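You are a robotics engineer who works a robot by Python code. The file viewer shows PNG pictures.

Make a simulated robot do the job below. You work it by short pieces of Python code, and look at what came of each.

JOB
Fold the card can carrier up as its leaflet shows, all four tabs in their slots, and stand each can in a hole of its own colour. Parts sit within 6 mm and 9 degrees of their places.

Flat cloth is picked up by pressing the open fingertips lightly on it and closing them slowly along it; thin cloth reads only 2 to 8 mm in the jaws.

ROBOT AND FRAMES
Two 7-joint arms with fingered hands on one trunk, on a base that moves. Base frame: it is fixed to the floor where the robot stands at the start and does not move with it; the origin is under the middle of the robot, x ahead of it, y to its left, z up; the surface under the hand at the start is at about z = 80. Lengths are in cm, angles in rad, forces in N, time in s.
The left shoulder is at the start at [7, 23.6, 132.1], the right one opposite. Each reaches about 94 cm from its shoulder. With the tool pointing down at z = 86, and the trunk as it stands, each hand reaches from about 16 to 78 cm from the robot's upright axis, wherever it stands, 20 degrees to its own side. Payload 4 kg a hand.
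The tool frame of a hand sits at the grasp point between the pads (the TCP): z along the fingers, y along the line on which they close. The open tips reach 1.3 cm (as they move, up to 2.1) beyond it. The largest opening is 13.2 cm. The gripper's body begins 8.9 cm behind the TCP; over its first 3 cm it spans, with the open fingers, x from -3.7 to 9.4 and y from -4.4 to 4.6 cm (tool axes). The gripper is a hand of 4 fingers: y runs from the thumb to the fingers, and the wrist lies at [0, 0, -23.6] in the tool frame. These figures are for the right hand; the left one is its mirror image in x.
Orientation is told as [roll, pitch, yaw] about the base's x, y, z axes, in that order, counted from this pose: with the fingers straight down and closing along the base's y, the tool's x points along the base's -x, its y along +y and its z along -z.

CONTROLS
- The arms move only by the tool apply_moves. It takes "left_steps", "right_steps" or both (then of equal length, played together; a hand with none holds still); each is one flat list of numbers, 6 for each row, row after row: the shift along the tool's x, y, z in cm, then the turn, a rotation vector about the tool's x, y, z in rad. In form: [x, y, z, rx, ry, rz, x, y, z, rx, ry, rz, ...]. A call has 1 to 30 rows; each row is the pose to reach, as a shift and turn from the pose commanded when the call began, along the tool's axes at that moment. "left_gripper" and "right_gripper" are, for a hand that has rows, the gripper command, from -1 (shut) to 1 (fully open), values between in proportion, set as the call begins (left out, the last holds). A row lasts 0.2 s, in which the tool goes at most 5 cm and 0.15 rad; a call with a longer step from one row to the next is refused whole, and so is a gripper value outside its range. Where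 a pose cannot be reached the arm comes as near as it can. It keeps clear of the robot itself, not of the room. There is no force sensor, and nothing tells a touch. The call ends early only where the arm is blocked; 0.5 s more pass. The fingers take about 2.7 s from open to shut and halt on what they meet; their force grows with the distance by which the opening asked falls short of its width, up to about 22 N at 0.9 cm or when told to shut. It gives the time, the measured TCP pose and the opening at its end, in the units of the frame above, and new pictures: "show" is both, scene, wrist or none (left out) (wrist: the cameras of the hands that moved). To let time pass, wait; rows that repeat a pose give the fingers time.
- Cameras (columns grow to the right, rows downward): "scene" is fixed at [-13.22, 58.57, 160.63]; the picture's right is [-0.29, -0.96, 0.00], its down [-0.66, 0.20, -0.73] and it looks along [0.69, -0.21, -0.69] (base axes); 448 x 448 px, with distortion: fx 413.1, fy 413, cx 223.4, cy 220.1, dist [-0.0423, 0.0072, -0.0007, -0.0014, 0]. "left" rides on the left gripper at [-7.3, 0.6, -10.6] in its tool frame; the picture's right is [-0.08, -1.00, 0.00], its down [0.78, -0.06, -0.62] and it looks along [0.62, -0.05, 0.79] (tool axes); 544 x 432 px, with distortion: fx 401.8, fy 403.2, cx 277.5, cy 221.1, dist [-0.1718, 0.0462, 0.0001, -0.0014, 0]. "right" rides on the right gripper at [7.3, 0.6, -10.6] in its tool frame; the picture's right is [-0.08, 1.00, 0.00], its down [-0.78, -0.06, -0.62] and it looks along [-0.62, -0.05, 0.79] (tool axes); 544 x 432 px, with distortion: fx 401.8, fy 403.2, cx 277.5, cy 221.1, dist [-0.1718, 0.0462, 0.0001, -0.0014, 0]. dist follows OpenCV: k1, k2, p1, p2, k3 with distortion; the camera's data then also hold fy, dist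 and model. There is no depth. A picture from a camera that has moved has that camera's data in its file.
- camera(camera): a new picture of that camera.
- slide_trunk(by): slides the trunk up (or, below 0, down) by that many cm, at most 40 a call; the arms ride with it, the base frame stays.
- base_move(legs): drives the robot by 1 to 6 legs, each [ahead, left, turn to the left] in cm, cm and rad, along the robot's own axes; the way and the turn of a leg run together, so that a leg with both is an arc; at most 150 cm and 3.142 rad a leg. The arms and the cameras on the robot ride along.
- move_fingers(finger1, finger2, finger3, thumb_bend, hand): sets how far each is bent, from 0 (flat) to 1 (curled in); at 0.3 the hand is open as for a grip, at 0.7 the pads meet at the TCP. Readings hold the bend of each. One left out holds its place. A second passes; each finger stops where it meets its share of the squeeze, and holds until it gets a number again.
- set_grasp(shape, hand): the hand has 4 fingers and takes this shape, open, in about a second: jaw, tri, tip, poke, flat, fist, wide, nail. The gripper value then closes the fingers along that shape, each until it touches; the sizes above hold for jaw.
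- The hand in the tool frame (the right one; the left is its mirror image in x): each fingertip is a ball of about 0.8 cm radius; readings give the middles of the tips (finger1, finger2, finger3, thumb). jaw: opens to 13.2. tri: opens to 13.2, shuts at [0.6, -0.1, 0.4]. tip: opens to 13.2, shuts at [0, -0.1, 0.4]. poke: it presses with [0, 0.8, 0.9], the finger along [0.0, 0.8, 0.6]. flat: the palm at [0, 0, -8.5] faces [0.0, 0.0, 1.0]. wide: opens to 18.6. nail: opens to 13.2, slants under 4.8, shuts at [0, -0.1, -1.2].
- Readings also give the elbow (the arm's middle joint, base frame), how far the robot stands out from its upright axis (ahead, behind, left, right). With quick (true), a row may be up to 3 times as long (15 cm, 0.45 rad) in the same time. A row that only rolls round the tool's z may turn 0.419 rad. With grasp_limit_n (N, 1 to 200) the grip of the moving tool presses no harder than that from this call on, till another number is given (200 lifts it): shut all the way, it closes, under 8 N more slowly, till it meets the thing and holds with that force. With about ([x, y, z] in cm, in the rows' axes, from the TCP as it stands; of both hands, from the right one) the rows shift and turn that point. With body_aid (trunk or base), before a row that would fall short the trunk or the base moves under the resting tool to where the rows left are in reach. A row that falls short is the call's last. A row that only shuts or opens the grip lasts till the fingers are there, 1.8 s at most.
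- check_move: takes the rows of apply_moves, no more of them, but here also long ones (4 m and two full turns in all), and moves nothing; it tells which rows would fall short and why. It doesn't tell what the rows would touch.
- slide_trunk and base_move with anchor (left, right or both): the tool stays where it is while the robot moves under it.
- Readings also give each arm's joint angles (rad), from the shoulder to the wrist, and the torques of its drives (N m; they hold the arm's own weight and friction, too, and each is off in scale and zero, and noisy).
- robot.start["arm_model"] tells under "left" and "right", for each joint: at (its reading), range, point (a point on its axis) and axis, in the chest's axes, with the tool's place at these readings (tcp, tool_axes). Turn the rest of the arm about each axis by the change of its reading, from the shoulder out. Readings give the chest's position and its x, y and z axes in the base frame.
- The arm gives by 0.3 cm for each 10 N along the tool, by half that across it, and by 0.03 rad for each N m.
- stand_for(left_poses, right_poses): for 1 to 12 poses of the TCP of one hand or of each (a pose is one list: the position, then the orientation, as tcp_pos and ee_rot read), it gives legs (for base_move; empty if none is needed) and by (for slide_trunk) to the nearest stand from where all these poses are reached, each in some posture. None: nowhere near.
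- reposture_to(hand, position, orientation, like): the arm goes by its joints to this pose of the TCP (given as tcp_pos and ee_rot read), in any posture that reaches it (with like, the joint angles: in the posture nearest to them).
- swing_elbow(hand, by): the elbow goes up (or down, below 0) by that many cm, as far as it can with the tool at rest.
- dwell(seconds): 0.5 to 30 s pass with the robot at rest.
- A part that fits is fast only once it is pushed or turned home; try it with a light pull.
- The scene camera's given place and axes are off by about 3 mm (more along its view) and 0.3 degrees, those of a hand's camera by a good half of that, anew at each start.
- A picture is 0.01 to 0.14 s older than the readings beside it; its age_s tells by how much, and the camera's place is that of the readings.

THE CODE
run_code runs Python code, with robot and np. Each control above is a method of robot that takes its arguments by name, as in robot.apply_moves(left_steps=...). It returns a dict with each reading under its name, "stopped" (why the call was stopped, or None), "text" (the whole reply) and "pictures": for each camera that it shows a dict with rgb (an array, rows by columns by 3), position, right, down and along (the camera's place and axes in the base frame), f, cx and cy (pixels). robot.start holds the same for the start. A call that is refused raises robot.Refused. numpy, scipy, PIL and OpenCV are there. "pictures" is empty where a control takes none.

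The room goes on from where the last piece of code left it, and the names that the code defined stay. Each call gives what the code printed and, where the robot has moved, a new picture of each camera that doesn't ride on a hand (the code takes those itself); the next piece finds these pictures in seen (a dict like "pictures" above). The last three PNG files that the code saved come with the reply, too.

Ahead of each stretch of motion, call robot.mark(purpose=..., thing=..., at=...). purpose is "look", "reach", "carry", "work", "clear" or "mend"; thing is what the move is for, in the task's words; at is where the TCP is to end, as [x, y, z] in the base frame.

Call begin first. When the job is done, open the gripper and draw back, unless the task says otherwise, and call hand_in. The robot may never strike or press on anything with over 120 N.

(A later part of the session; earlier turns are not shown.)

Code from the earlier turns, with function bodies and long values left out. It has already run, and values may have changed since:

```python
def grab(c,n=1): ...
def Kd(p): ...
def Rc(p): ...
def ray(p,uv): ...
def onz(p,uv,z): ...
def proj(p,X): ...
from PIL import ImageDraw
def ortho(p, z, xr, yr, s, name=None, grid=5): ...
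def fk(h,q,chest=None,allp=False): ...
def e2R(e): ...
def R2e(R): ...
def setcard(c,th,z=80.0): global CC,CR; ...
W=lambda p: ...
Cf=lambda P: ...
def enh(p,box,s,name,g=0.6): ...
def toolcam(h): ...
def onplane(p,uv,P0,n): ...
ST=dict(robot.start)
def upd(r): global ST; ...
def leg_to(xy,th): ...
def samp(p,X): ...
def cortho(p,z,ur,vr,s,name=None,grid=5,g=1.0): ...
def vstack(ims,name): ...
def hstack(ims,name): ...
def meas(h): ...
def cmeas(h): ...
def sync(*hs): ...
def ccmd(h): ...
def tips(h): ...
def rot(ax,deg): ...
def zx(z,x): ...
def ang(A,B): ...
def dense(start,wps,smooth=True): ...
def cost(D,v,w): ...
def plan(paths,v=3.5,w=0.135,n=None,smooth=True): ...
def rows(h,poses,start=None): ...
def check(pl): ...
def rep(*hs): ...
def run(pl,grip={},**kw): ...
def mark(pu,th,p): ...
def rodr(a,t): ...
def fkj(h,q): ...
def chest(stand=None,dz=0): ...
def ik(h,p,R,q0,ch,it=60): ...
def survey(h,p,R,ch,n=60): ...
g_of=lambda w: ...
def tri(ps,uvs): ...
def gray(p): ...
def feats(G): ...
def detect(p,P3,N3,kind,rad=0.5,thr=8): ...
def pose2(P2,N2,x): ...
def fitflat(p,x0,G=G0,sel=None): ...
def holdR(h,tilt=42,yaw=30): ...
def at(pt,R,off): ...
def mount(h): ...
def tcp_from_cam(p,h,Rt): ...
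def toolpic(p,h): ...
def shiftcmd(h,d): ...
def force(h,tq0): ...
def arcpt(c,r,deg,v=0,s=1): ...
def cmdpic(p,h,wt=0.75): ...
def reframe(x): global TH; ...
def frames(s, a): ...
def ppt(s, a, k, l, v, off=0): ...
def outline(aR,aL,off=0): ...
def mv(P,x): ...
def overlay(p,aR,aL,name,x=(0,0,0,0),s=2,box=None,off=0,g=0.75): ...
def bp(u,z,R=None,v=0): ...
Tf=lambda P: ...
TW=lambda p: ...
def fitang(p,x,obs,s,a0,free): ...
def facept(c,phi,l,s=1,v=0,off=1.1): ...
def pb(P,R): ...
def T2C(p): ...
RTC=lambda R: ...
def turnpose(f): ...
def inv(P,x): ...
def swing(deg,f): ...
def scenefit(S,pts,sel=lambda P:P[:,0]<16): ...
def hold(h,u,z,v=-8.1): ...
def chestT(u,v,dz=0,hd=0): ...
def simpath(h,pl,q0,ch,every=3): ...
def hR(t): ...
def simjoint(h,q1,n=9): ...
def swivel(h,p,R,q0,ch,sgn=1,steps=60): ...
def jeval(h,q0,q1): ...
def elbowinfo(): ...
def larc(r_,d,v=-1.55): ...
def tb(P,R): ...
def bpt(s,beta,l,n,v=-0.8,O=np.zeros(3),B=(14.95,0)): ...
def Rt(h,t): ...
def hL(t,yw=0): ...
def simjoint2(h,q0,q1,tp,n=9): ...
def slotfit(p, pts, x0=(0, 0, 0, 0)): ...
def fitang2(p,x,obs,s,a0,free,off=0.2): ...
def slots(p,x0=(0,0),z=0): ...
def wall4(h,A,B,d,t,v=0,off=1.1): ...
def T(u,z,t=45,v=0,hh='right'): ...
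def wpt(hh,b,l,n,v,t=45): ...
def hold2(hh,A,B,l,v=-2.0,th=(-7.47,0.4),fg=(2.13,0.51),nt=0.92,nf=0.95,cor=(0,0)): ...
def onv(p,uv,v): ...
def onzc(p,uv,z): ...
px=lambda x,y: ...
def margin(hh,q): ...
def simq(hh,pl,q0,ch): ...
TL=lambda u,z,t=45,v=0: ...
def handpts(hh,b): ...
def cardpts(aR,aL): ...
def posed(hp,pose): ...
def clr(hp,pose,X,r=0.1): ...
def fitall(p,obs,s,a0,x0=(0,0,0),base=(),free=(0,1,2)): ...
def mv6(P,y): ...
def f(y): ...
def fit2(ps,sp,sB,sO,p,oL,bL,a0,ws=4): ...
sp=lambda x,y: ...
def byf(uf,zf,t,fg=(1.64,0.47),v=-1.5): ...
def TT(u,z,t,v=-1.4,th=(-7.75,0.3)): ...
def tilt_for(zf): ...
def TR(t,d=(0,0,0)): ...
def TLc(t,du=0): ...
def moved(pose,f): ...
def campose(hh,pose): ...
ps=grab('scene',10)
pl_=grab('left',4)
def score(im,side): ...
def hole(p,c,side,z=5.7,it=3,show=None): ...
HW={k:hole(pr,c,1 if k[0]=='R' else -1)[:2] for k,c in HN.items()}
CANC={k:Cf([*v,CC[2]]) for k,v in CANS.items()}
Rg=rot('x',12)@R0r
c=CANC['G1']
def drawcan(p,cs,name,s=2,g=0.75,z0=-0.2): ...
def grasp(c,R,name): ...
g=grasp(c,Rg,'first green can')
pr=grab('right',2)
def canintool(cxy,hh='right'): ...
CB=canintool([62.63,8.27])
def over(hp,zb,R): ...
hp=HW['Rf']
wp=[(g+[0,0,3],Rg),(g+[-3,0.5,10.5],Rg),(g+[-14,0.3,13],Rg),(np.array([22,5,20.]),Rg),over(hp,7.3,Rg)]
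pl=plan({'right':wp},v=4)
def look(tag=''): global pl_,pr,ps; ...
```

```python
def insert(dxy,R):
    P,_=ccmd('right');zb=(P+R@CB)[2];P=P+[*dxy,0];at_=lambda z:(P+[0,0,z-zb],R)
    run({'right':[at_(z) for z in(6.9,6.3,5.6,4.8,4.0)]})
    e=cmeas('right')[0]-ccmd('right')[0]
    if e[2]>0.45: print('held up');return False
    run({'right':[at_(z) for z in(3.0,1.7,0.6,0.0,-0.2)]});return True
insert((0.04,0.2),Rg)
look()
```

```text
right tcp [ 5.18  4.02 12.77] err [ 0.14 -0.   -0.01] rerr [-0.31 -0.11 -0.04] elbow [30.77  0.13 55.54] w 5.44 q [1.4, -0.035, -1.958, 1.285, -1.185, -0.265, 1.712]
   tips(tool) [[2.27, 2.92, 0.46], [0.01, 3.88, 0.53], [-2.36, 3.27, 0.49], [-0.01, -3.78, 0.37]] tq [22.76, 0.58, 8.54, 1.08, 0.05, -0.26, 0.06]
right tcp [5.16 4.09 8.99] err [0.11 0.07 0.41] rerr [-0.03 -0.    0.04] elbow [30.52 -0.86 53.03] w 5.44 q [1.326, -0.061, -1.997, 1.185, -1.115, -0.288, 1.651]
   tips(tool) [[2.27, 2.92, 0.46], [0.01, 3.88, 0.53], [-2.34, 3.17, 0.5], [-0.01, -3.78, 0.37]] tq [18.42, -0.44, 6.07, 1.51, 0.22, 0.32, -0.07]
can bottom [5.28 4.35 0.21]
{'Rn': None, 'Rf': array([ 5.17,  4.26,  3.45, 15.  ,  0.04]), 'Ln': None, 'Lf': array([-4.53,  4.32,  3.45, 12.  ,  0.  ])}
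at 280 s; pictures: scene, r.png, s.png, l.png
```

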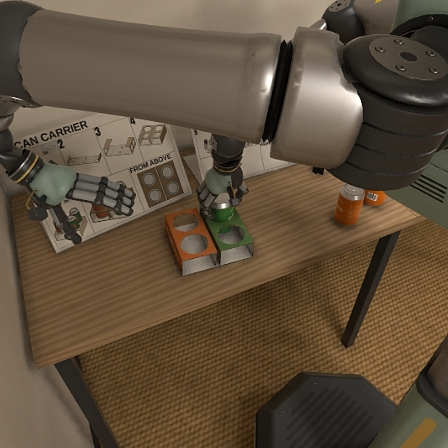

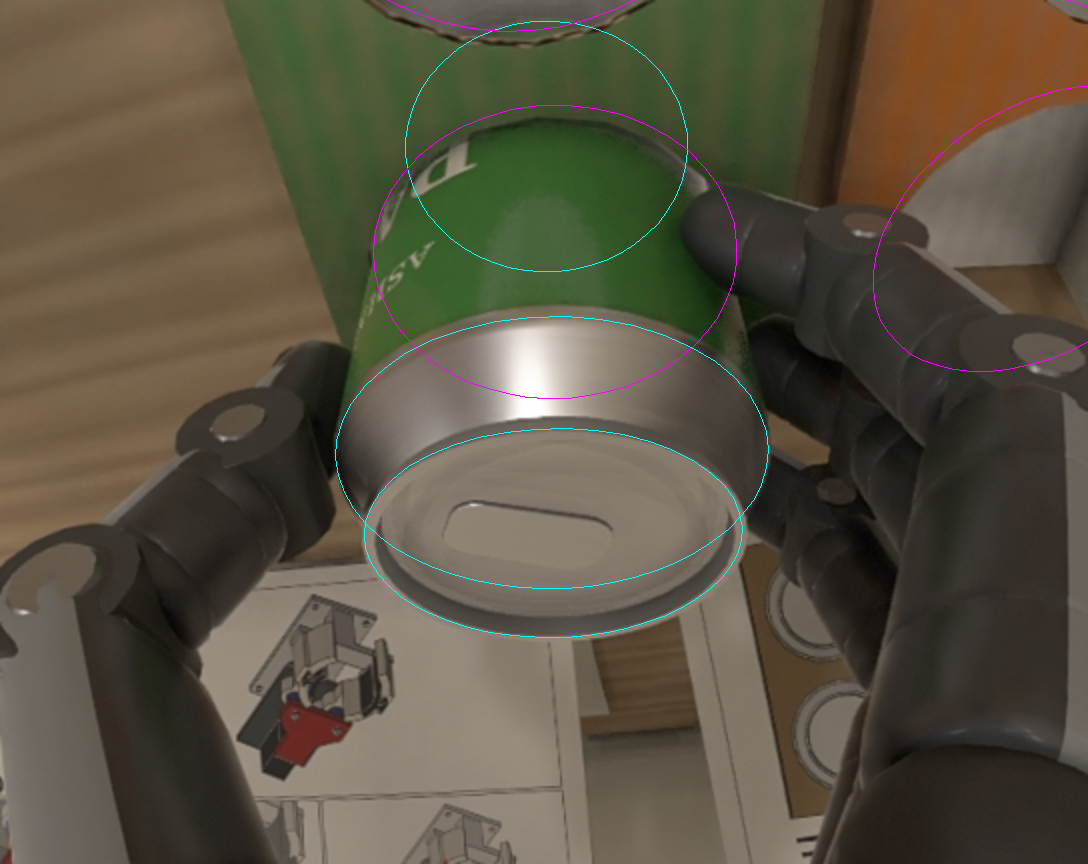

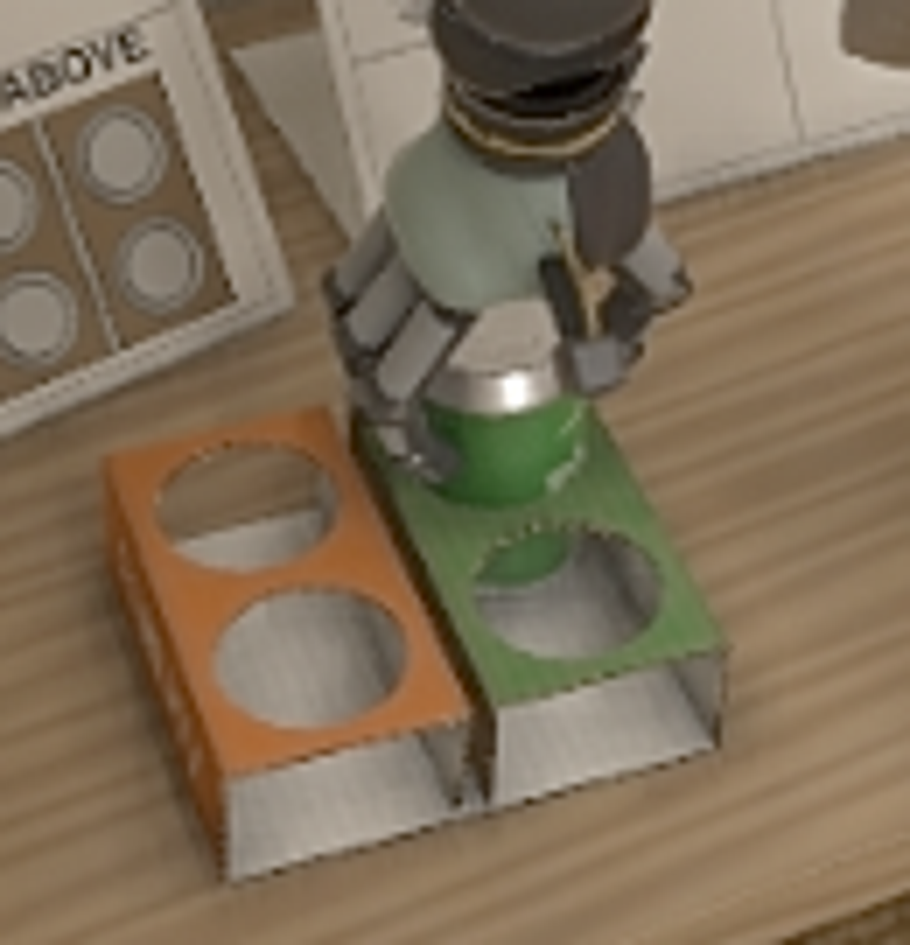

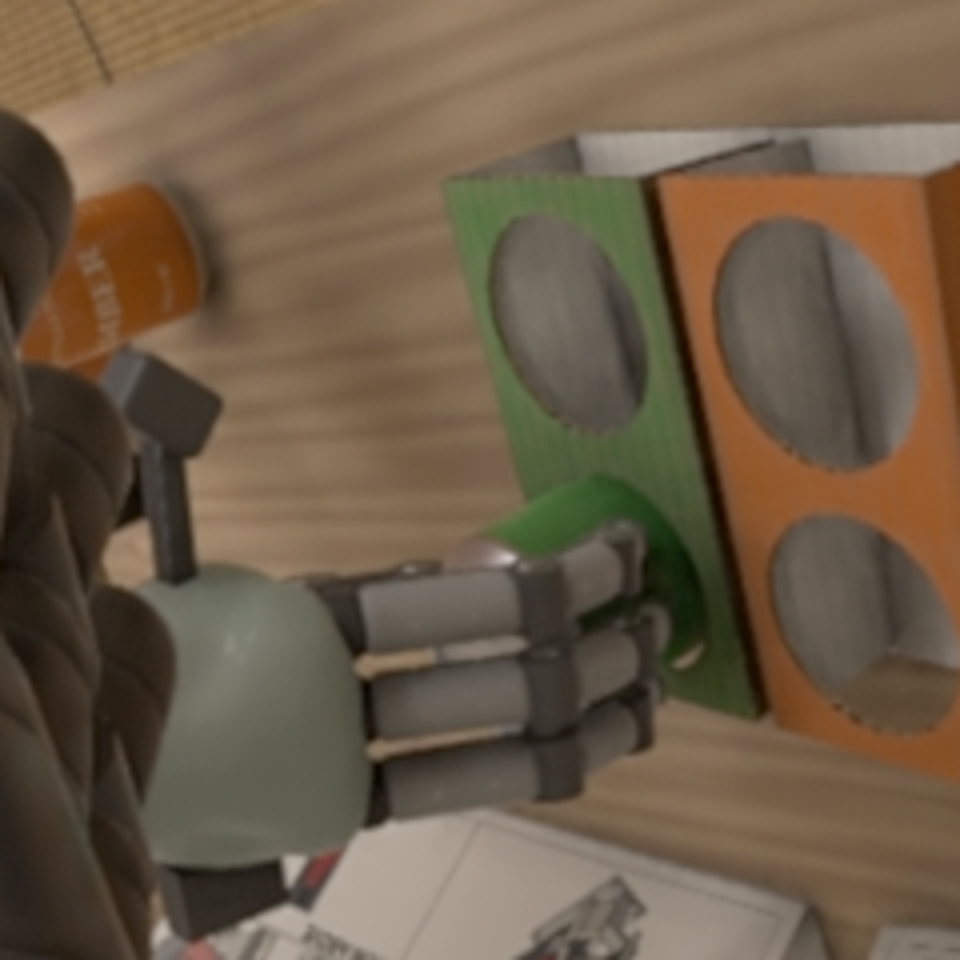

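```python
HW={k:v+[0,0.22] for k,v in HW.items()}
def release(w=9.6):
    P,R=ccmd('right');mark('clear','can in its hole',P+[0,0,8]);run({'right':[(P,R)]},{'right':g_of(w)});return P
P=release(10)
c=CANC['G2']
wp=[(P+[0,0,3],Rg),(P+[1,0,7.5],Rg),(np.array([16,5,19.]),Rg),(np.array([40,9,20.]),Rg),(np.array([58,17,19.]),Rg),(c+[0,-1.5,18],Rg)]
mark('reach','second green can',c+[0,0,8.7])
pl=plan({'right':wp},v=4.5);check(pl);run(pl)
pr=grab('right',4);drawcan(pr,[c],'r.png')
```

```text
right tcp [5.19 3.83 8.69] err [ 0.14 -0.19  0.11] rerr [-0.14 -0.06  0.03] elbow [30.54 -0.88 53.19] w 10.01 q [1.321, -0.063, -2.0, 1.178, -1.112, -0.288, 1.648]
   tips(tool) [[2.35, 5.82, 0.44], [0.01, 5.94, 0.46], [-2.32, 5.69, 0.57], [0.01, -5.99, 0.39]] tq [21.05, -0.52, 6.76, 1.27, 0.06, -0.01, -0.03]
every row is in reach
right fingertips at the last pose, as now bent (base frame): [[83.0, -16.9, 97.0], [85.3, -16.6, 97.5], [87.6, -16.7, 97.8], [85.9, -28.5, 97.5]]
right tcp [64.56 21.54 18.02] err [ 0.16 -0.11  0.02] rerr [-0.14 -0.    0.04] elbow [74.42 -8.04 61.94] w 10.0 q [1.553, 1.349, -2.035, 1.489, -0.909, -0.068, 0.513]
   tips(tool) [[2.35, 5.82, 0.44], [0.01, 5.84, 0.46], [-2.32, 5.69, 0.57], [0.01, -5.99, 0.39]] tq [12.38, 1.55, 8.1, 0.33, 0.48, 0.07, -0.03]
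at 287 s; pictures: scene, r.png
```

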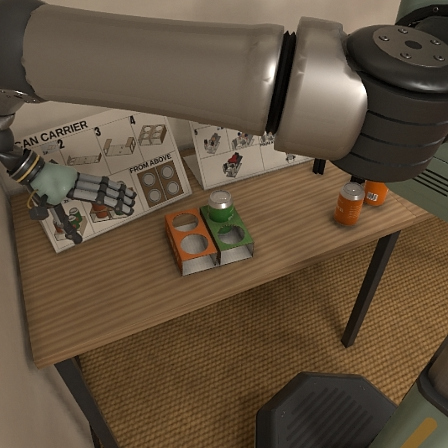

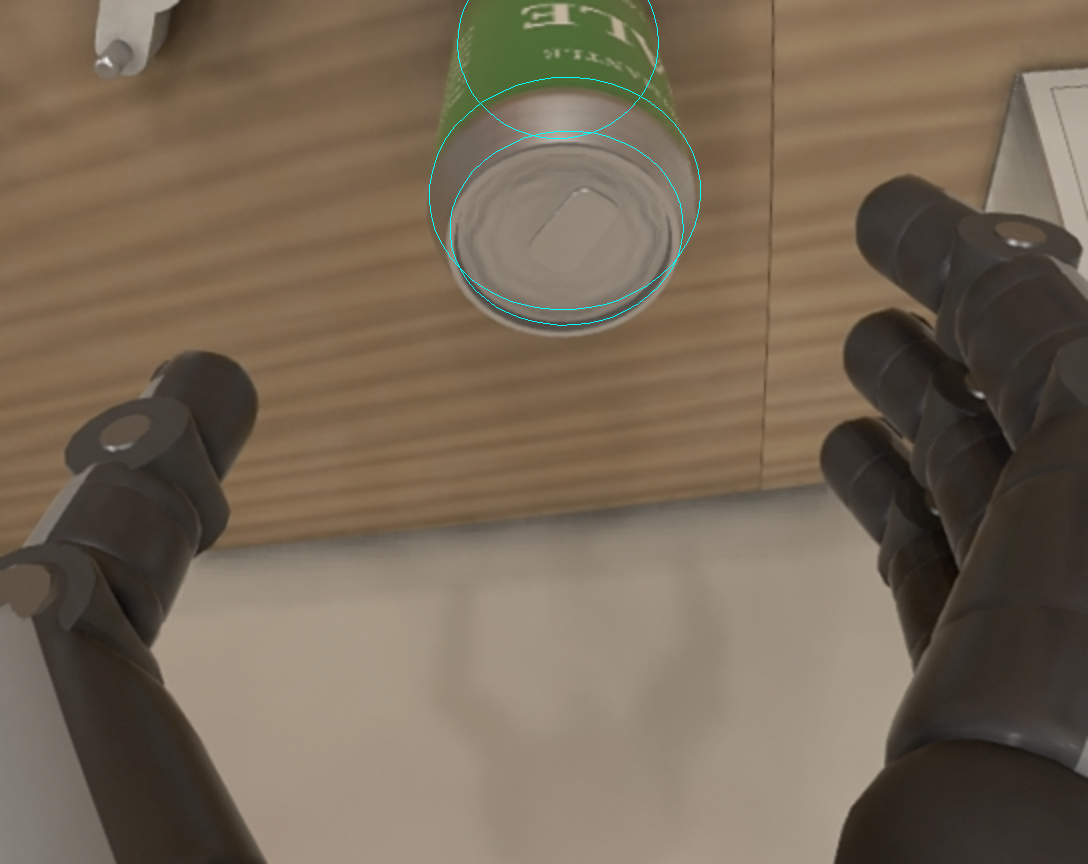

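```python
c=c+[0.08,0.3,0]
g=grasp(c,Rg,'second green can')
CB=canintool(c[:2]+[0.02,-0.03]);print(CB)
hp=HW['Rn']
wp=[(g+[0,0,3],Rg),(g+[-2,-4,9.5],Rg),(g+[-12,-13,13],Rg),(np.array([32,0,21.]),Rg),(np.array([16,-4.3,19.]),Rg),over(hp,7.3,Rg)]
mark('carry','second green can',over(hp,0,Rg)[0])
pl=plan({'right':wp},v=4);run(pl);look()
```

```text
right tcp [64.51 23.3   8.62] err [ 0.11 -0.06 -0.08] rerr [-0.14 -0.    0.04] elbow [69.95 -4.6  57.76] w 10.0 q [1.306, 1.164, -2.051, 1.236, -0.665, 0.016, 0.524]
   tips(tool) [[2.35, 5.82, 0.44], [0.01, 5.84, 0.46], [-2.32, 5.69, 0.57], [0.01, -5.99, 0.39]] tq [15.37, 6.89, 6.48, -0.21, 0.34, 0.03, -0.06]
right tcp [64.5  23.29  8.6 ] err [ 0.1  -0.07 -0.1 ] rerr [-0.43  0.11 -0.05] elbow [69.93 -4.43 57.75] w 5.38 q [1.304, 1.164, -2.051, 1.236, -0.665, 0.017, 0.524]
   tips(tool) [[2.29, 3.12, 0.5], [0.03, 3.92, 0.49], [-2.32, 3.33, 0.53], [-0.1, -3.65, 0.33]] tq [14.72, 7.31, 6.25, -0.76, 0.41, -0.09, -0.06]
[0.56, 0.51, 0.55, 0.53] [[61.38 21.15  7.66]
 [60.58 23.36  8.12]
 [61.18 25.67  8.55]
 [68.15 23.45  8.29]]
[ 1.64 -0.01  8.65]
right tcp [ 5.16 -4.13 16.23] err [ 0.06 -0.08  0.13] rerr [-0.43  0.   -0.07] elbow [28.55 -1.06 59.7 ] w 5.34 q [1.485, -0.108, -2.023, 1.531, -1.215, -0.257, 2.025]
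   tips(tool) [[2.36, 3.0, 0.44], [0.03, 3.92, 0.49], [-2.29, 3.32, 0.53], [-0.1, -3.65, 0.33]] tq [20.29, 0.97, 8.71, 1.16, -0.25, -0.15, -0.06]
can bottom [ 5.17 -3.99  7.43]
{'Rn': array([ 5.19, -3.97,  3.45, 19.  ,  0.02]), 'Rf': None, 'Ln': array([-4.47, -3.91,  3.46, 50.  ,  0.01]), 'Lf': array([-4.51,  4.26,  3.45, 13.  ,  0.03])}
at 297 s; pictures: scene, r.png, s.png, l.png
```

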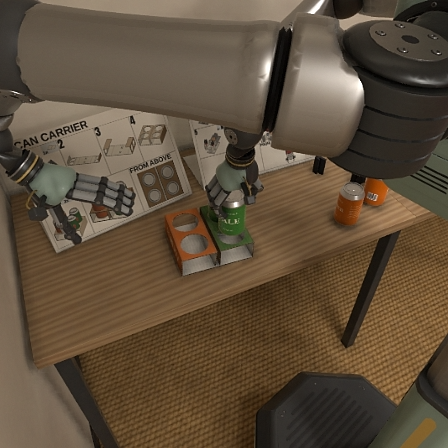

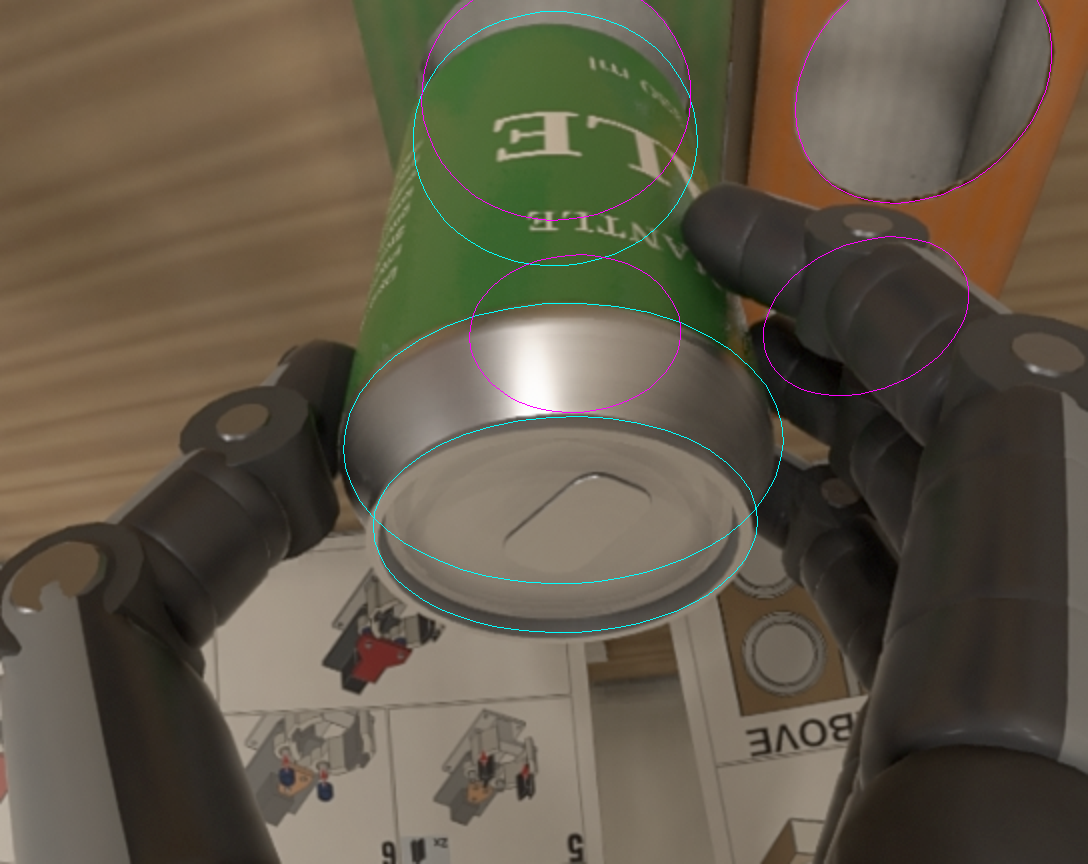

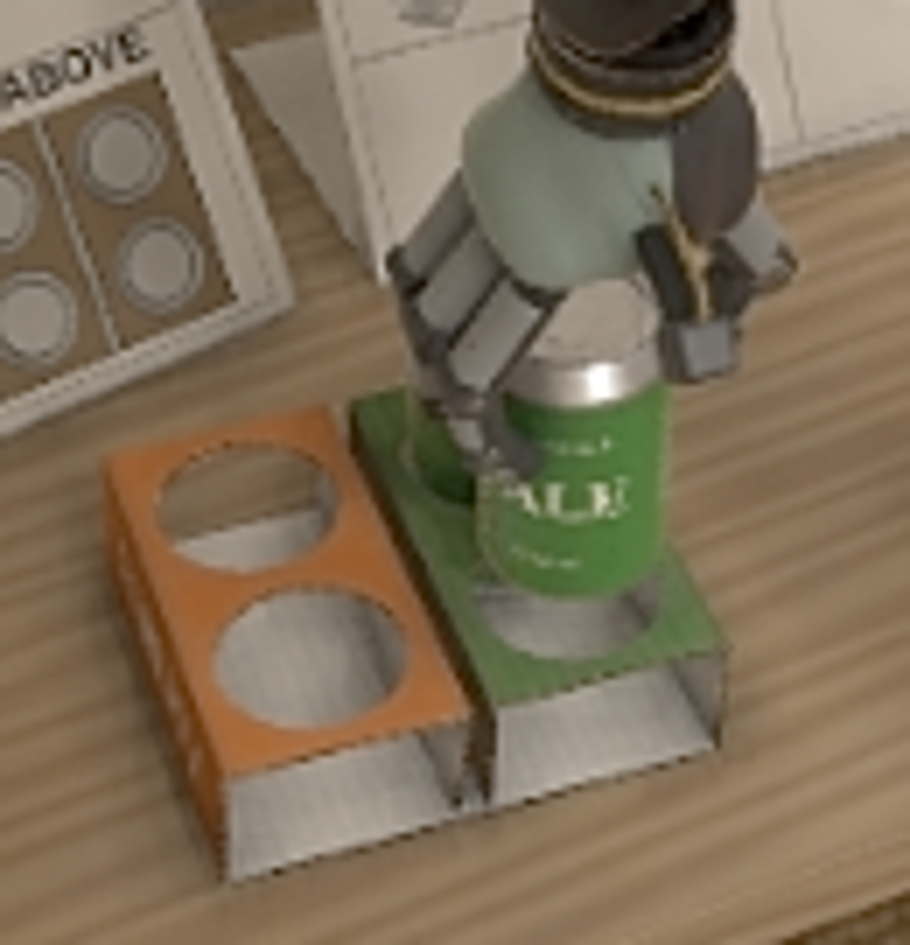

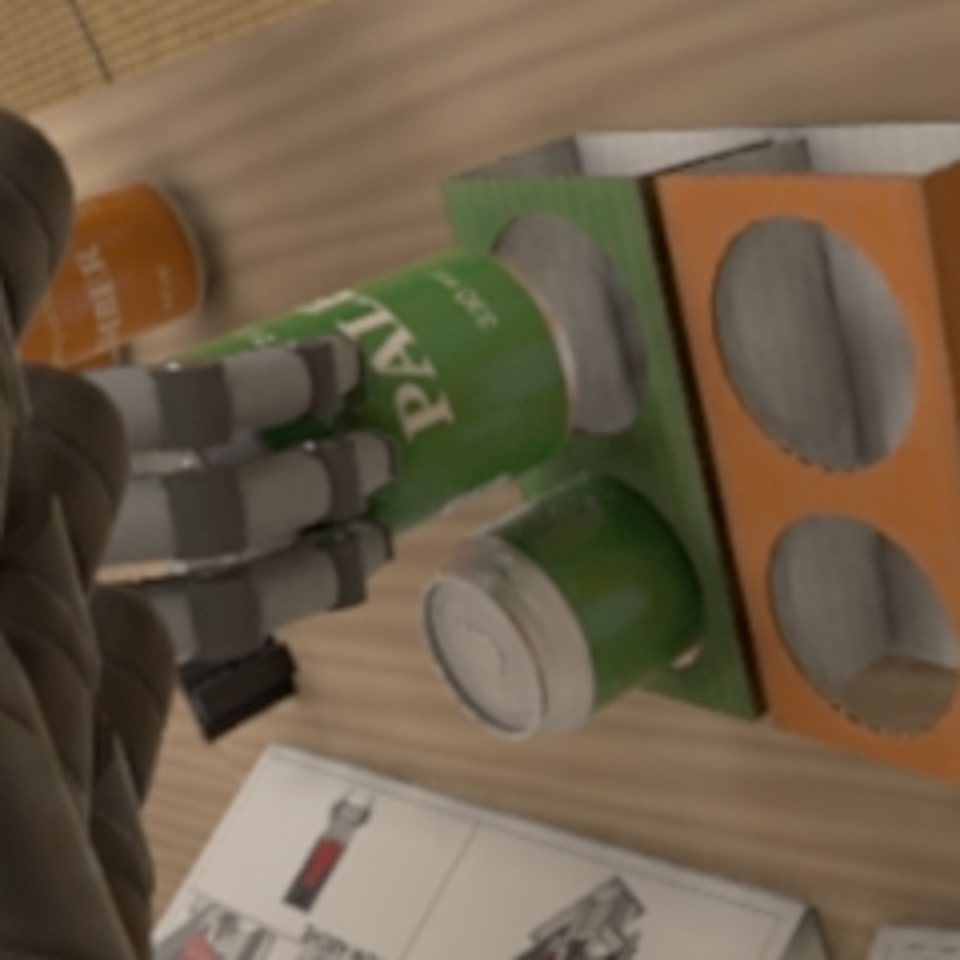

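```python
def insert(dxy,R):
    P,_=ccmd('right');zb=(P+R@CB)[2];P=P+[*dxy,0];at_=lambda z:(P+[0,0,z-zb],R)
    run({'right':[at_(z) for z in(6.9,6.3,5.6,4.8,4.0)]})
    e=cmeas('right')[0]-ccmd('right')[0]
    if e[2]>0.45: print('held up');return False
    run({'right':[at_(z) for z in(3.0,1.7,0.7,0.2,0.0)]});return True
insert((-0.08,-0.14),Rg)
look()
```

```text
right tcp [ 5.31 -4.26 12.87] err [ 0.29 -0.08  0.07] rerr [-0.2  -0.11 -0.04] elbow [28.44 -1.11 57.46] w 5.34 q [1.422, -0.124, -2.063, 1.461, -1.168, -0.29, 1.983]
   tips(tool) [[2.36, 3.0, 0.44], [0.03, 3.92, 0.49], [-2.29, 3.32, 0.53], [-0.1, -3.65, 0.33]] tq [20.02, 0.61, 8.29, 1.35, -0.13, -0.23, -0.08]
right tcp [ 5.1  -4.22  8.98] err [ 0.08 -0.04  0.18] rerr [-0.2  -0.11 -0.04] elbow [27.87 -2.   54.66] w 5.34 q [1.344, -0.148, -2.11, 1.361, -1.103, -0.318, 1.922]
   tips(tool) [[2.36, 3.0, 0.44], [0.03, 3.92, 0.49], [-2.29, 3.32, 0.53], [-0.1, -3.65, 0.33]] tq [19.04, -0.41, 7.28, 1.63, -0.09, -0.2, -0.06]
can bottom [ 5.13 -4.06  0.18]
{'Rn': None, 'Rf': None, 'Ln': array([-4.6 , -3.93,  3.45, 12.  ,  0.  ]), 'Lf': None}
at 300 s; pictures: scene, r.png, s.png, l.png
```

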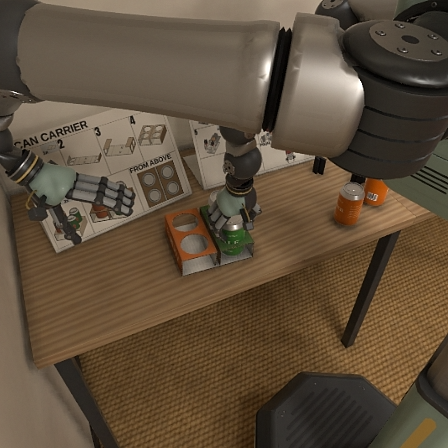

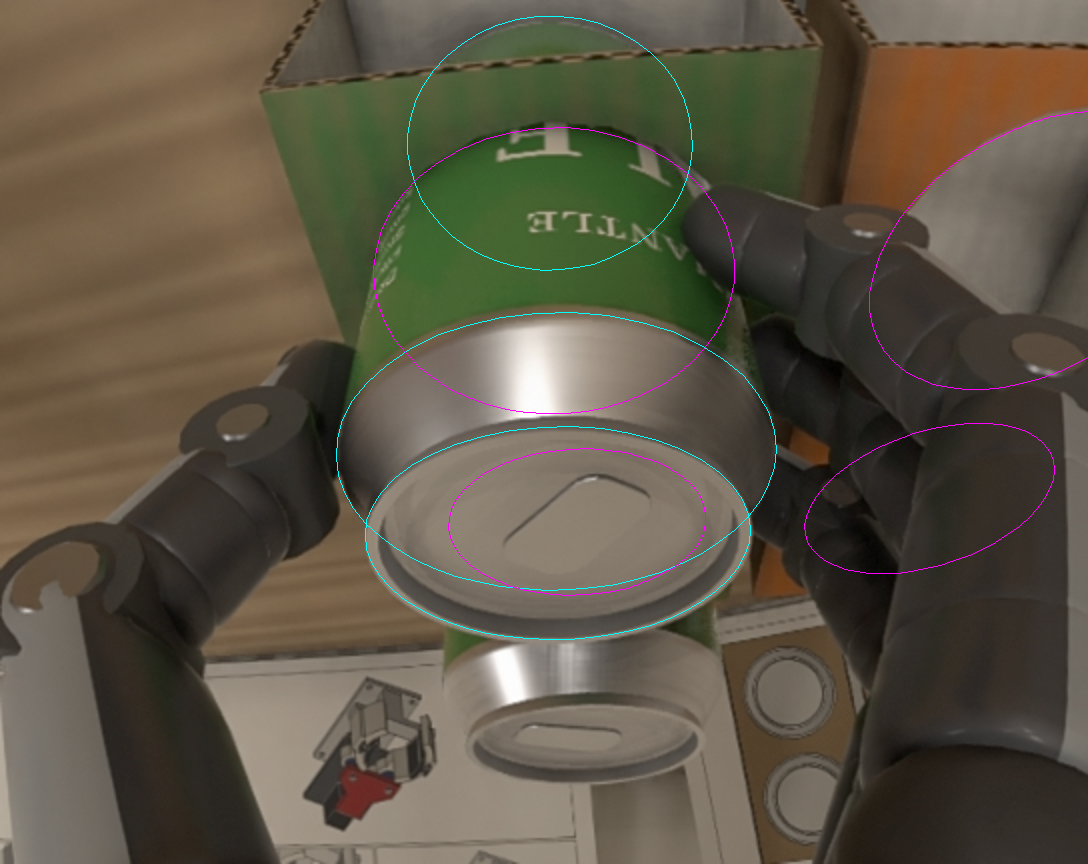

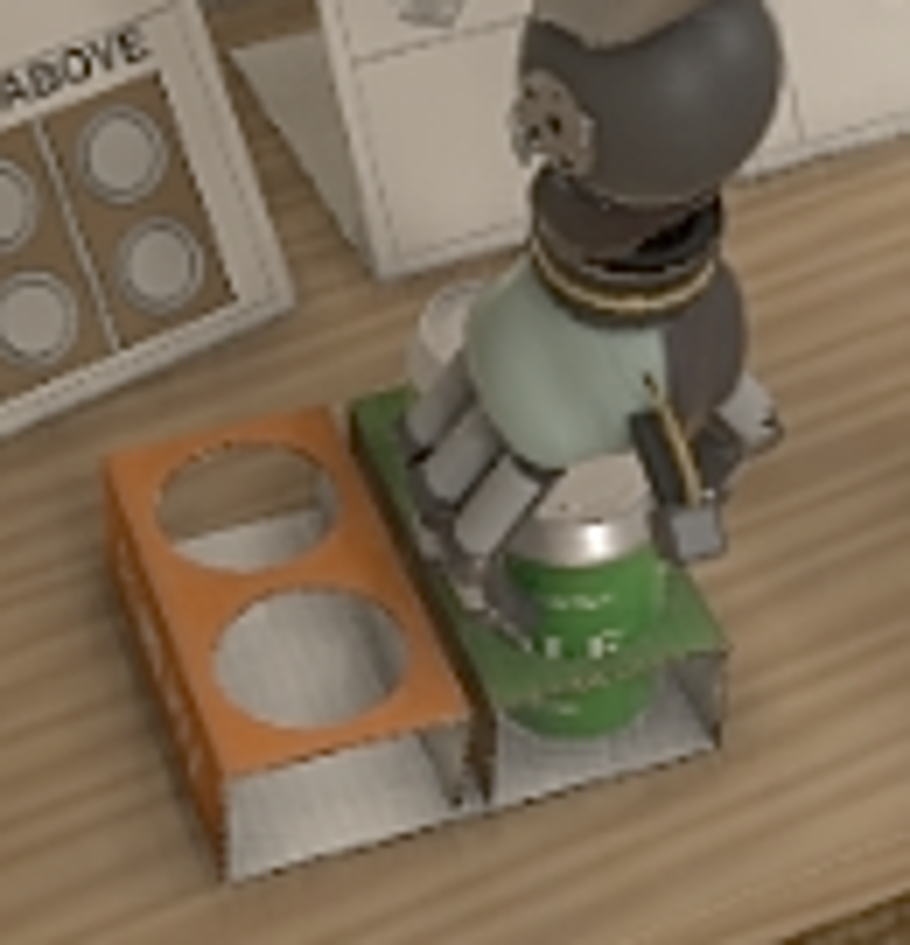

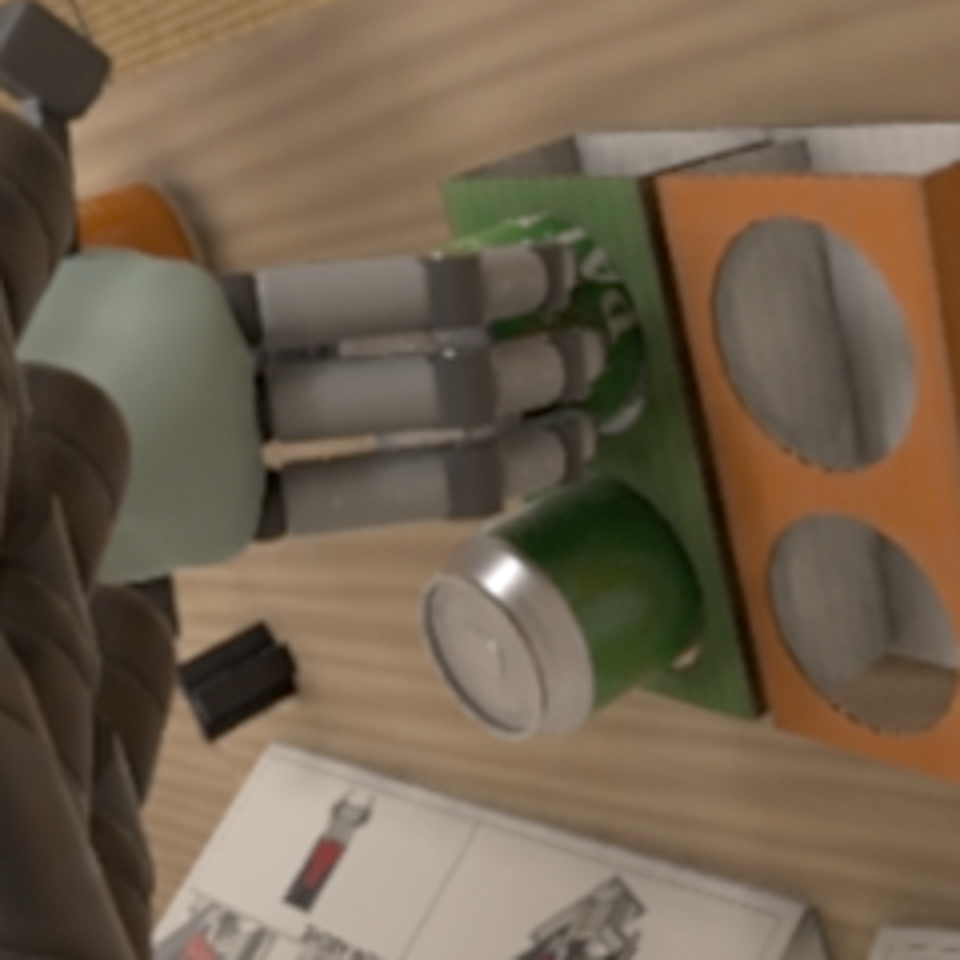

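```python
print(CANC, HW)
print(ccmd('right'))
```

```text
{'O1': array([39.73, -3.89,  0.  ]), 'O2': array([52.09,  0.2 ,  0.  ]), 'G1': array([62.58,  8.3 ,  0.  ]), 'G2': array([64.4 , 23.15,  0.  ])} {'Rn': array([ 5.12, -3.85]), 'Rf': array([5.13, 4.3 ]), 'Ln': array([-4.54, -3.84]), 'Lf': array([-4.51,  4.25])}
(array([ 5.02, -4.18,  8.8 ]), array([[-0.  , -1.  , -0.  ],
       [-0.98, -0.  ,  0.21],
       [-0.21,  0.  , -0.98]]))
at 300 s; pictures: none, as the robot has not moved
```

```python
P=release(10)
c=CANC['O2'].copy()
hv=c+[0,-1.5,18]
mark('reach','orange can',hv)
pl=plan({'right':[(P+[0,0,3],Rg),(P+[0,0,7.5],Rg),(P+[12,0.6,10.5],Rg),(hv+[-10,0,1.2],Rg),(hv,Rg)]},v=4)
check(pl)
pr=grab('right',3);enh(pr,(0,0,544,432),2,'r.png',0.75)
ps=grab('scene',6);enh(ps,(100,100,448,330),3,'s.png',0.7)
print(tips('right'))
```

```text
right tcp [ 5.1  -4.21  8.93] err [ 0.08 -0.03  0.13] rerr [-0.2  -0.11 -0.04] elbow [27.87 -2.   54.66] w 10.02 q [1.342, -0.148, -2.11, 1.358, -1.103, -0.318, 1.918]
   tips(tool) [[2.36, 5.78, 0.54], [0.02, 6.09, 0.5], [-2.35, 5.77, 0.61], [0.09, -5.85, 0.35]] tq [18.89, -0.89, 7.04, 1.55, -0.07, -0.01, -0.05]
every row is in reach
right fingertips at the last pose, as now bent (base frame): [[59.4, -5.9, 97.0], [61.7, -5.5, 97.5], [63.9, -5.6, 98.0], [62.3, -17.4, 97.6]]
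[[-0.68 -6.41  7.91]
 [-0.99 -4.13  8.42]
 [-0.67 -1.78  8.8 ]
 [10.95 -4.23  8.58]]
at 302 s; pictures: scene, r.png, s.png
```

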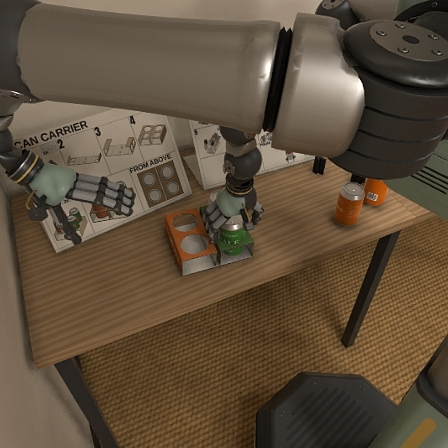

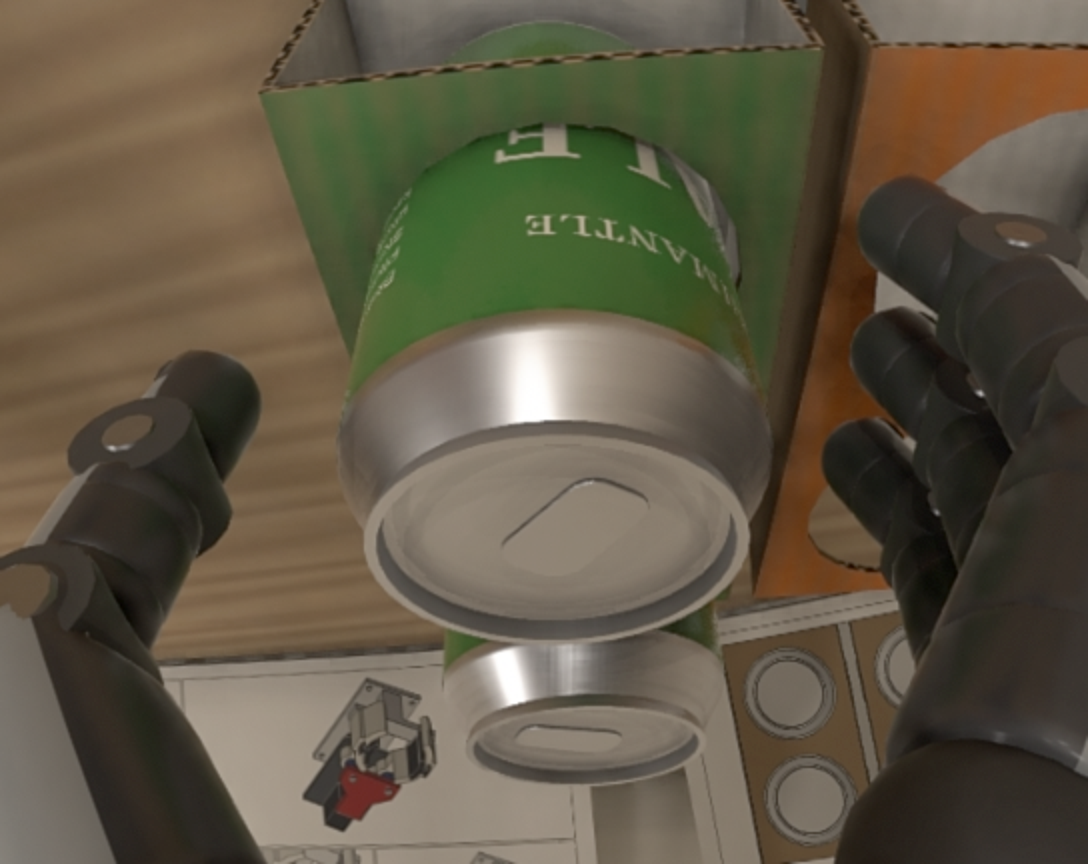

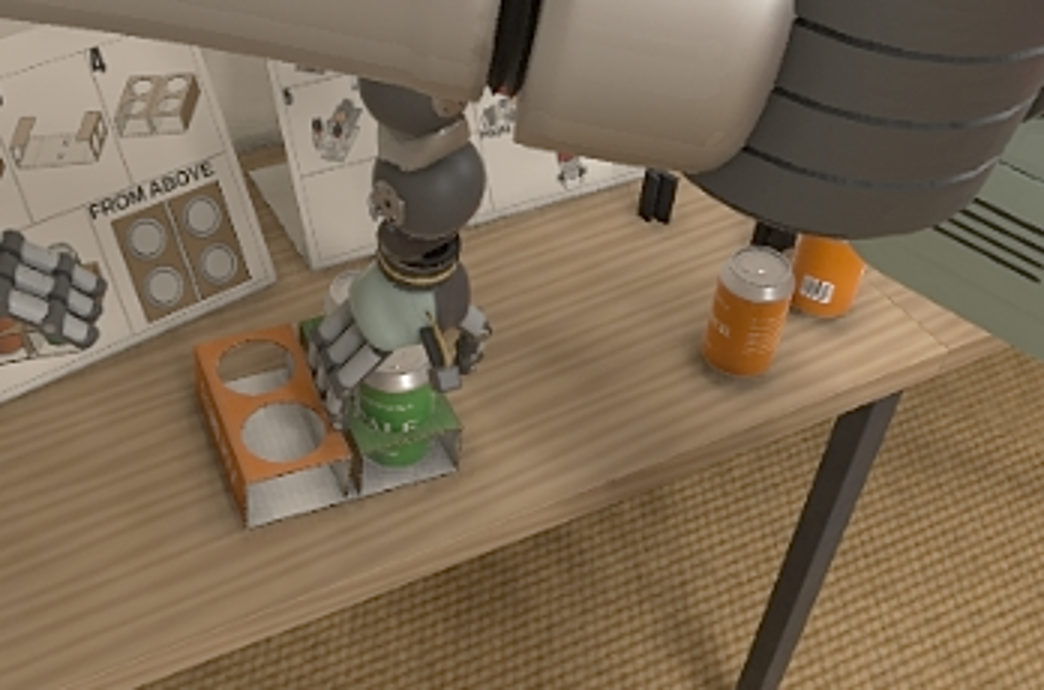

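```python
c=CANC['O1'].copy()
hv=c+[0,-1.5,18]
mark('reach','orange can',hv)
pl=plan({'right':[(P+[0,0,3],Rg),(P+[0,0,7.5],Rg),(P+[10,0,10.3],Rg),(hv+[-8,0,1.0],Rg),(hv,Rg)]},v=4)
run(pl)
pr=grab('right',3);drawcan(pr,[CANC['O1'],CANC['O2']],'r.png')
ps=grab('scene',6);enh(ps,(150,150,280,285),7,'s.png',0.7)
pl_=grab('left',3);enh(pl_,(60,60,300,300),4,'l.png',0.7)
```

```text
right tcp [39.93 -5.42 18.01] err [ 0.2  -0.03  0.01] rerr [-0.2   0.   -0.01] elbow [63.26  0.49 60.29] w 10.02 q [1.492, 0.934, -2.178, 2.41, -1.164, -0.721, 1.765]
   tips(tool) [[2.36, 5.78, 0.54], [-0.04, 5.84, 0.51], [-2.35, 5.77, 0.61], [0.0, -6.09, 0.33]] tq [13.21, 1.52, 4.64, 4.08, 0.05, 0.1, -0.1]
at 305 s; pictures: scene, r.png, s.png, l.png
```

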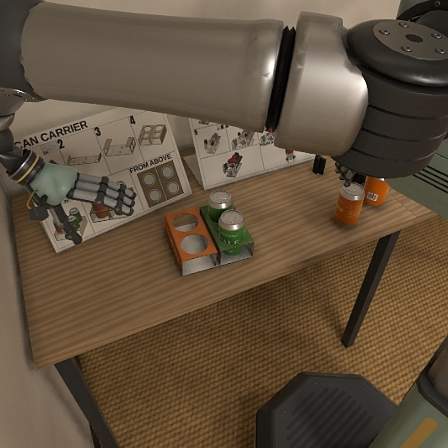

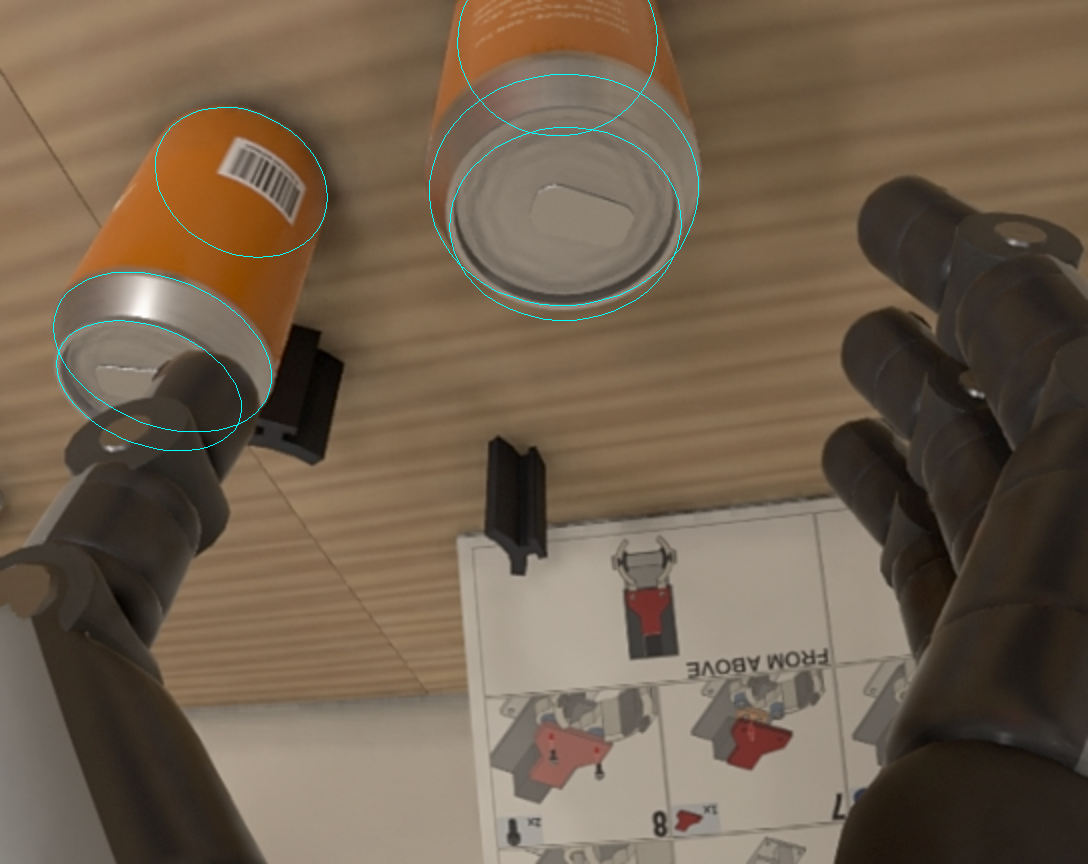

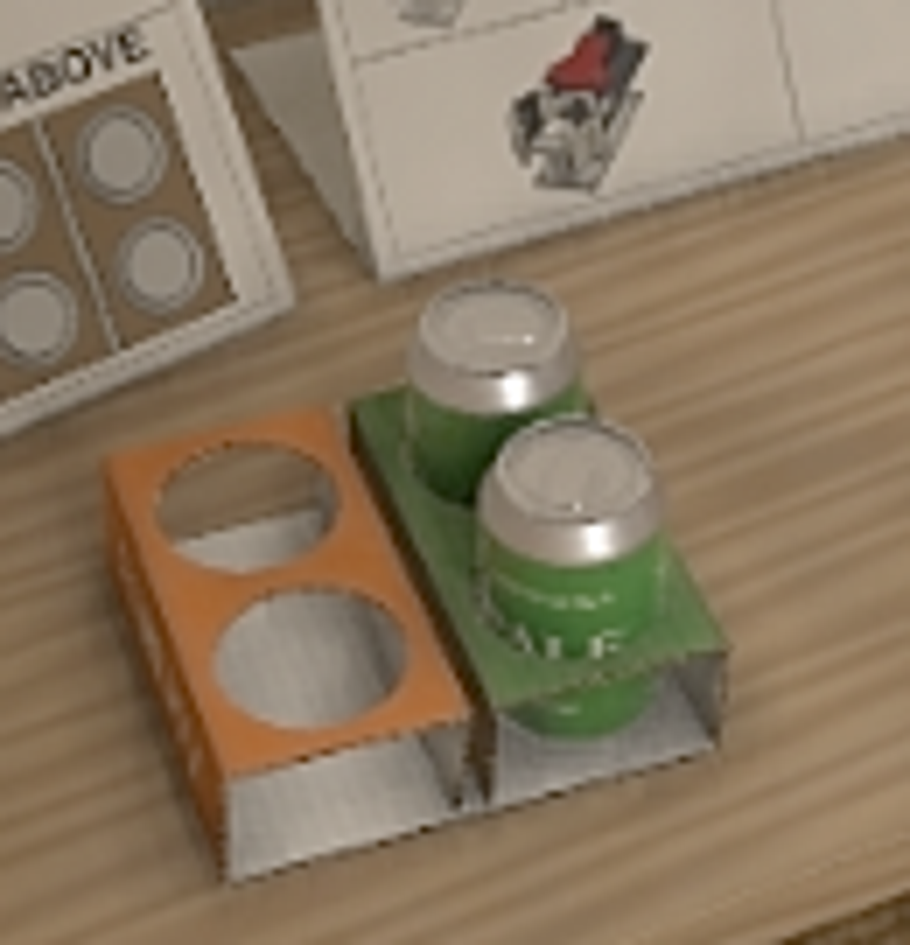

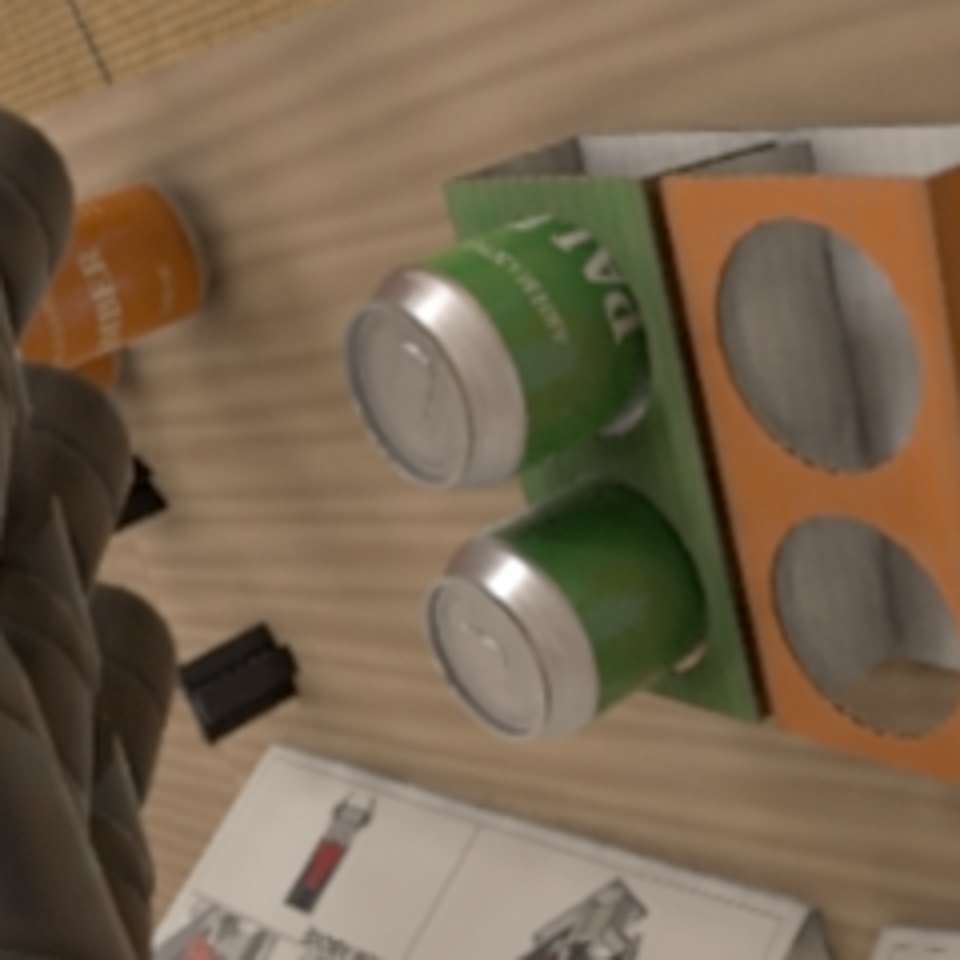

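```python
CANC['O1']=np.array([39.72,-4.33,0]);
drawcan(pr,[CANC['O1'],CANC['O2']],'r.png')
# check reach for the placing poses
for nm,yaw in(('Lf',-25),('Ln',25)):
    R=rot('z',yaw)@Rg
    hp=HW[nm]
    pl={'right':[(np.array([20,0,22.]),Rg),(np.array([hp[0],hp[1],22.]),R),(np.array([hp[0],hp[1],16.]),R),(np.array([hp[0],hp[1],8.8]),R)]}
    check(pl)
```

```text
right hand would fall short: row 2, 3, 4 (row 2: joint 2 at its end (1 is at the shoulder); short by 0.7 cm and 0.017 rad; the last pose is in reach with the trunk moved by -20.0 cm; with body_aid the robot looks for a place from which the rows are in reach)
right fingertips at the last pose, as now bent (base frame): [[64.4, 51.5, 87.9], [66.4, 50.6, 88.4], [68.5, 49.8, 88.8], [62.1, 39.7, 88.5]]
every row is in reach
right fingertips at the last pose, as now bent (base frame): [[51.5, 49.0, 87.9], [53.5, 50.0, 88.4], [55.5, 51.1, 88.9], [59.0, 39.6, 88.5]]
at 305 s; pictures: scene, r.png
```

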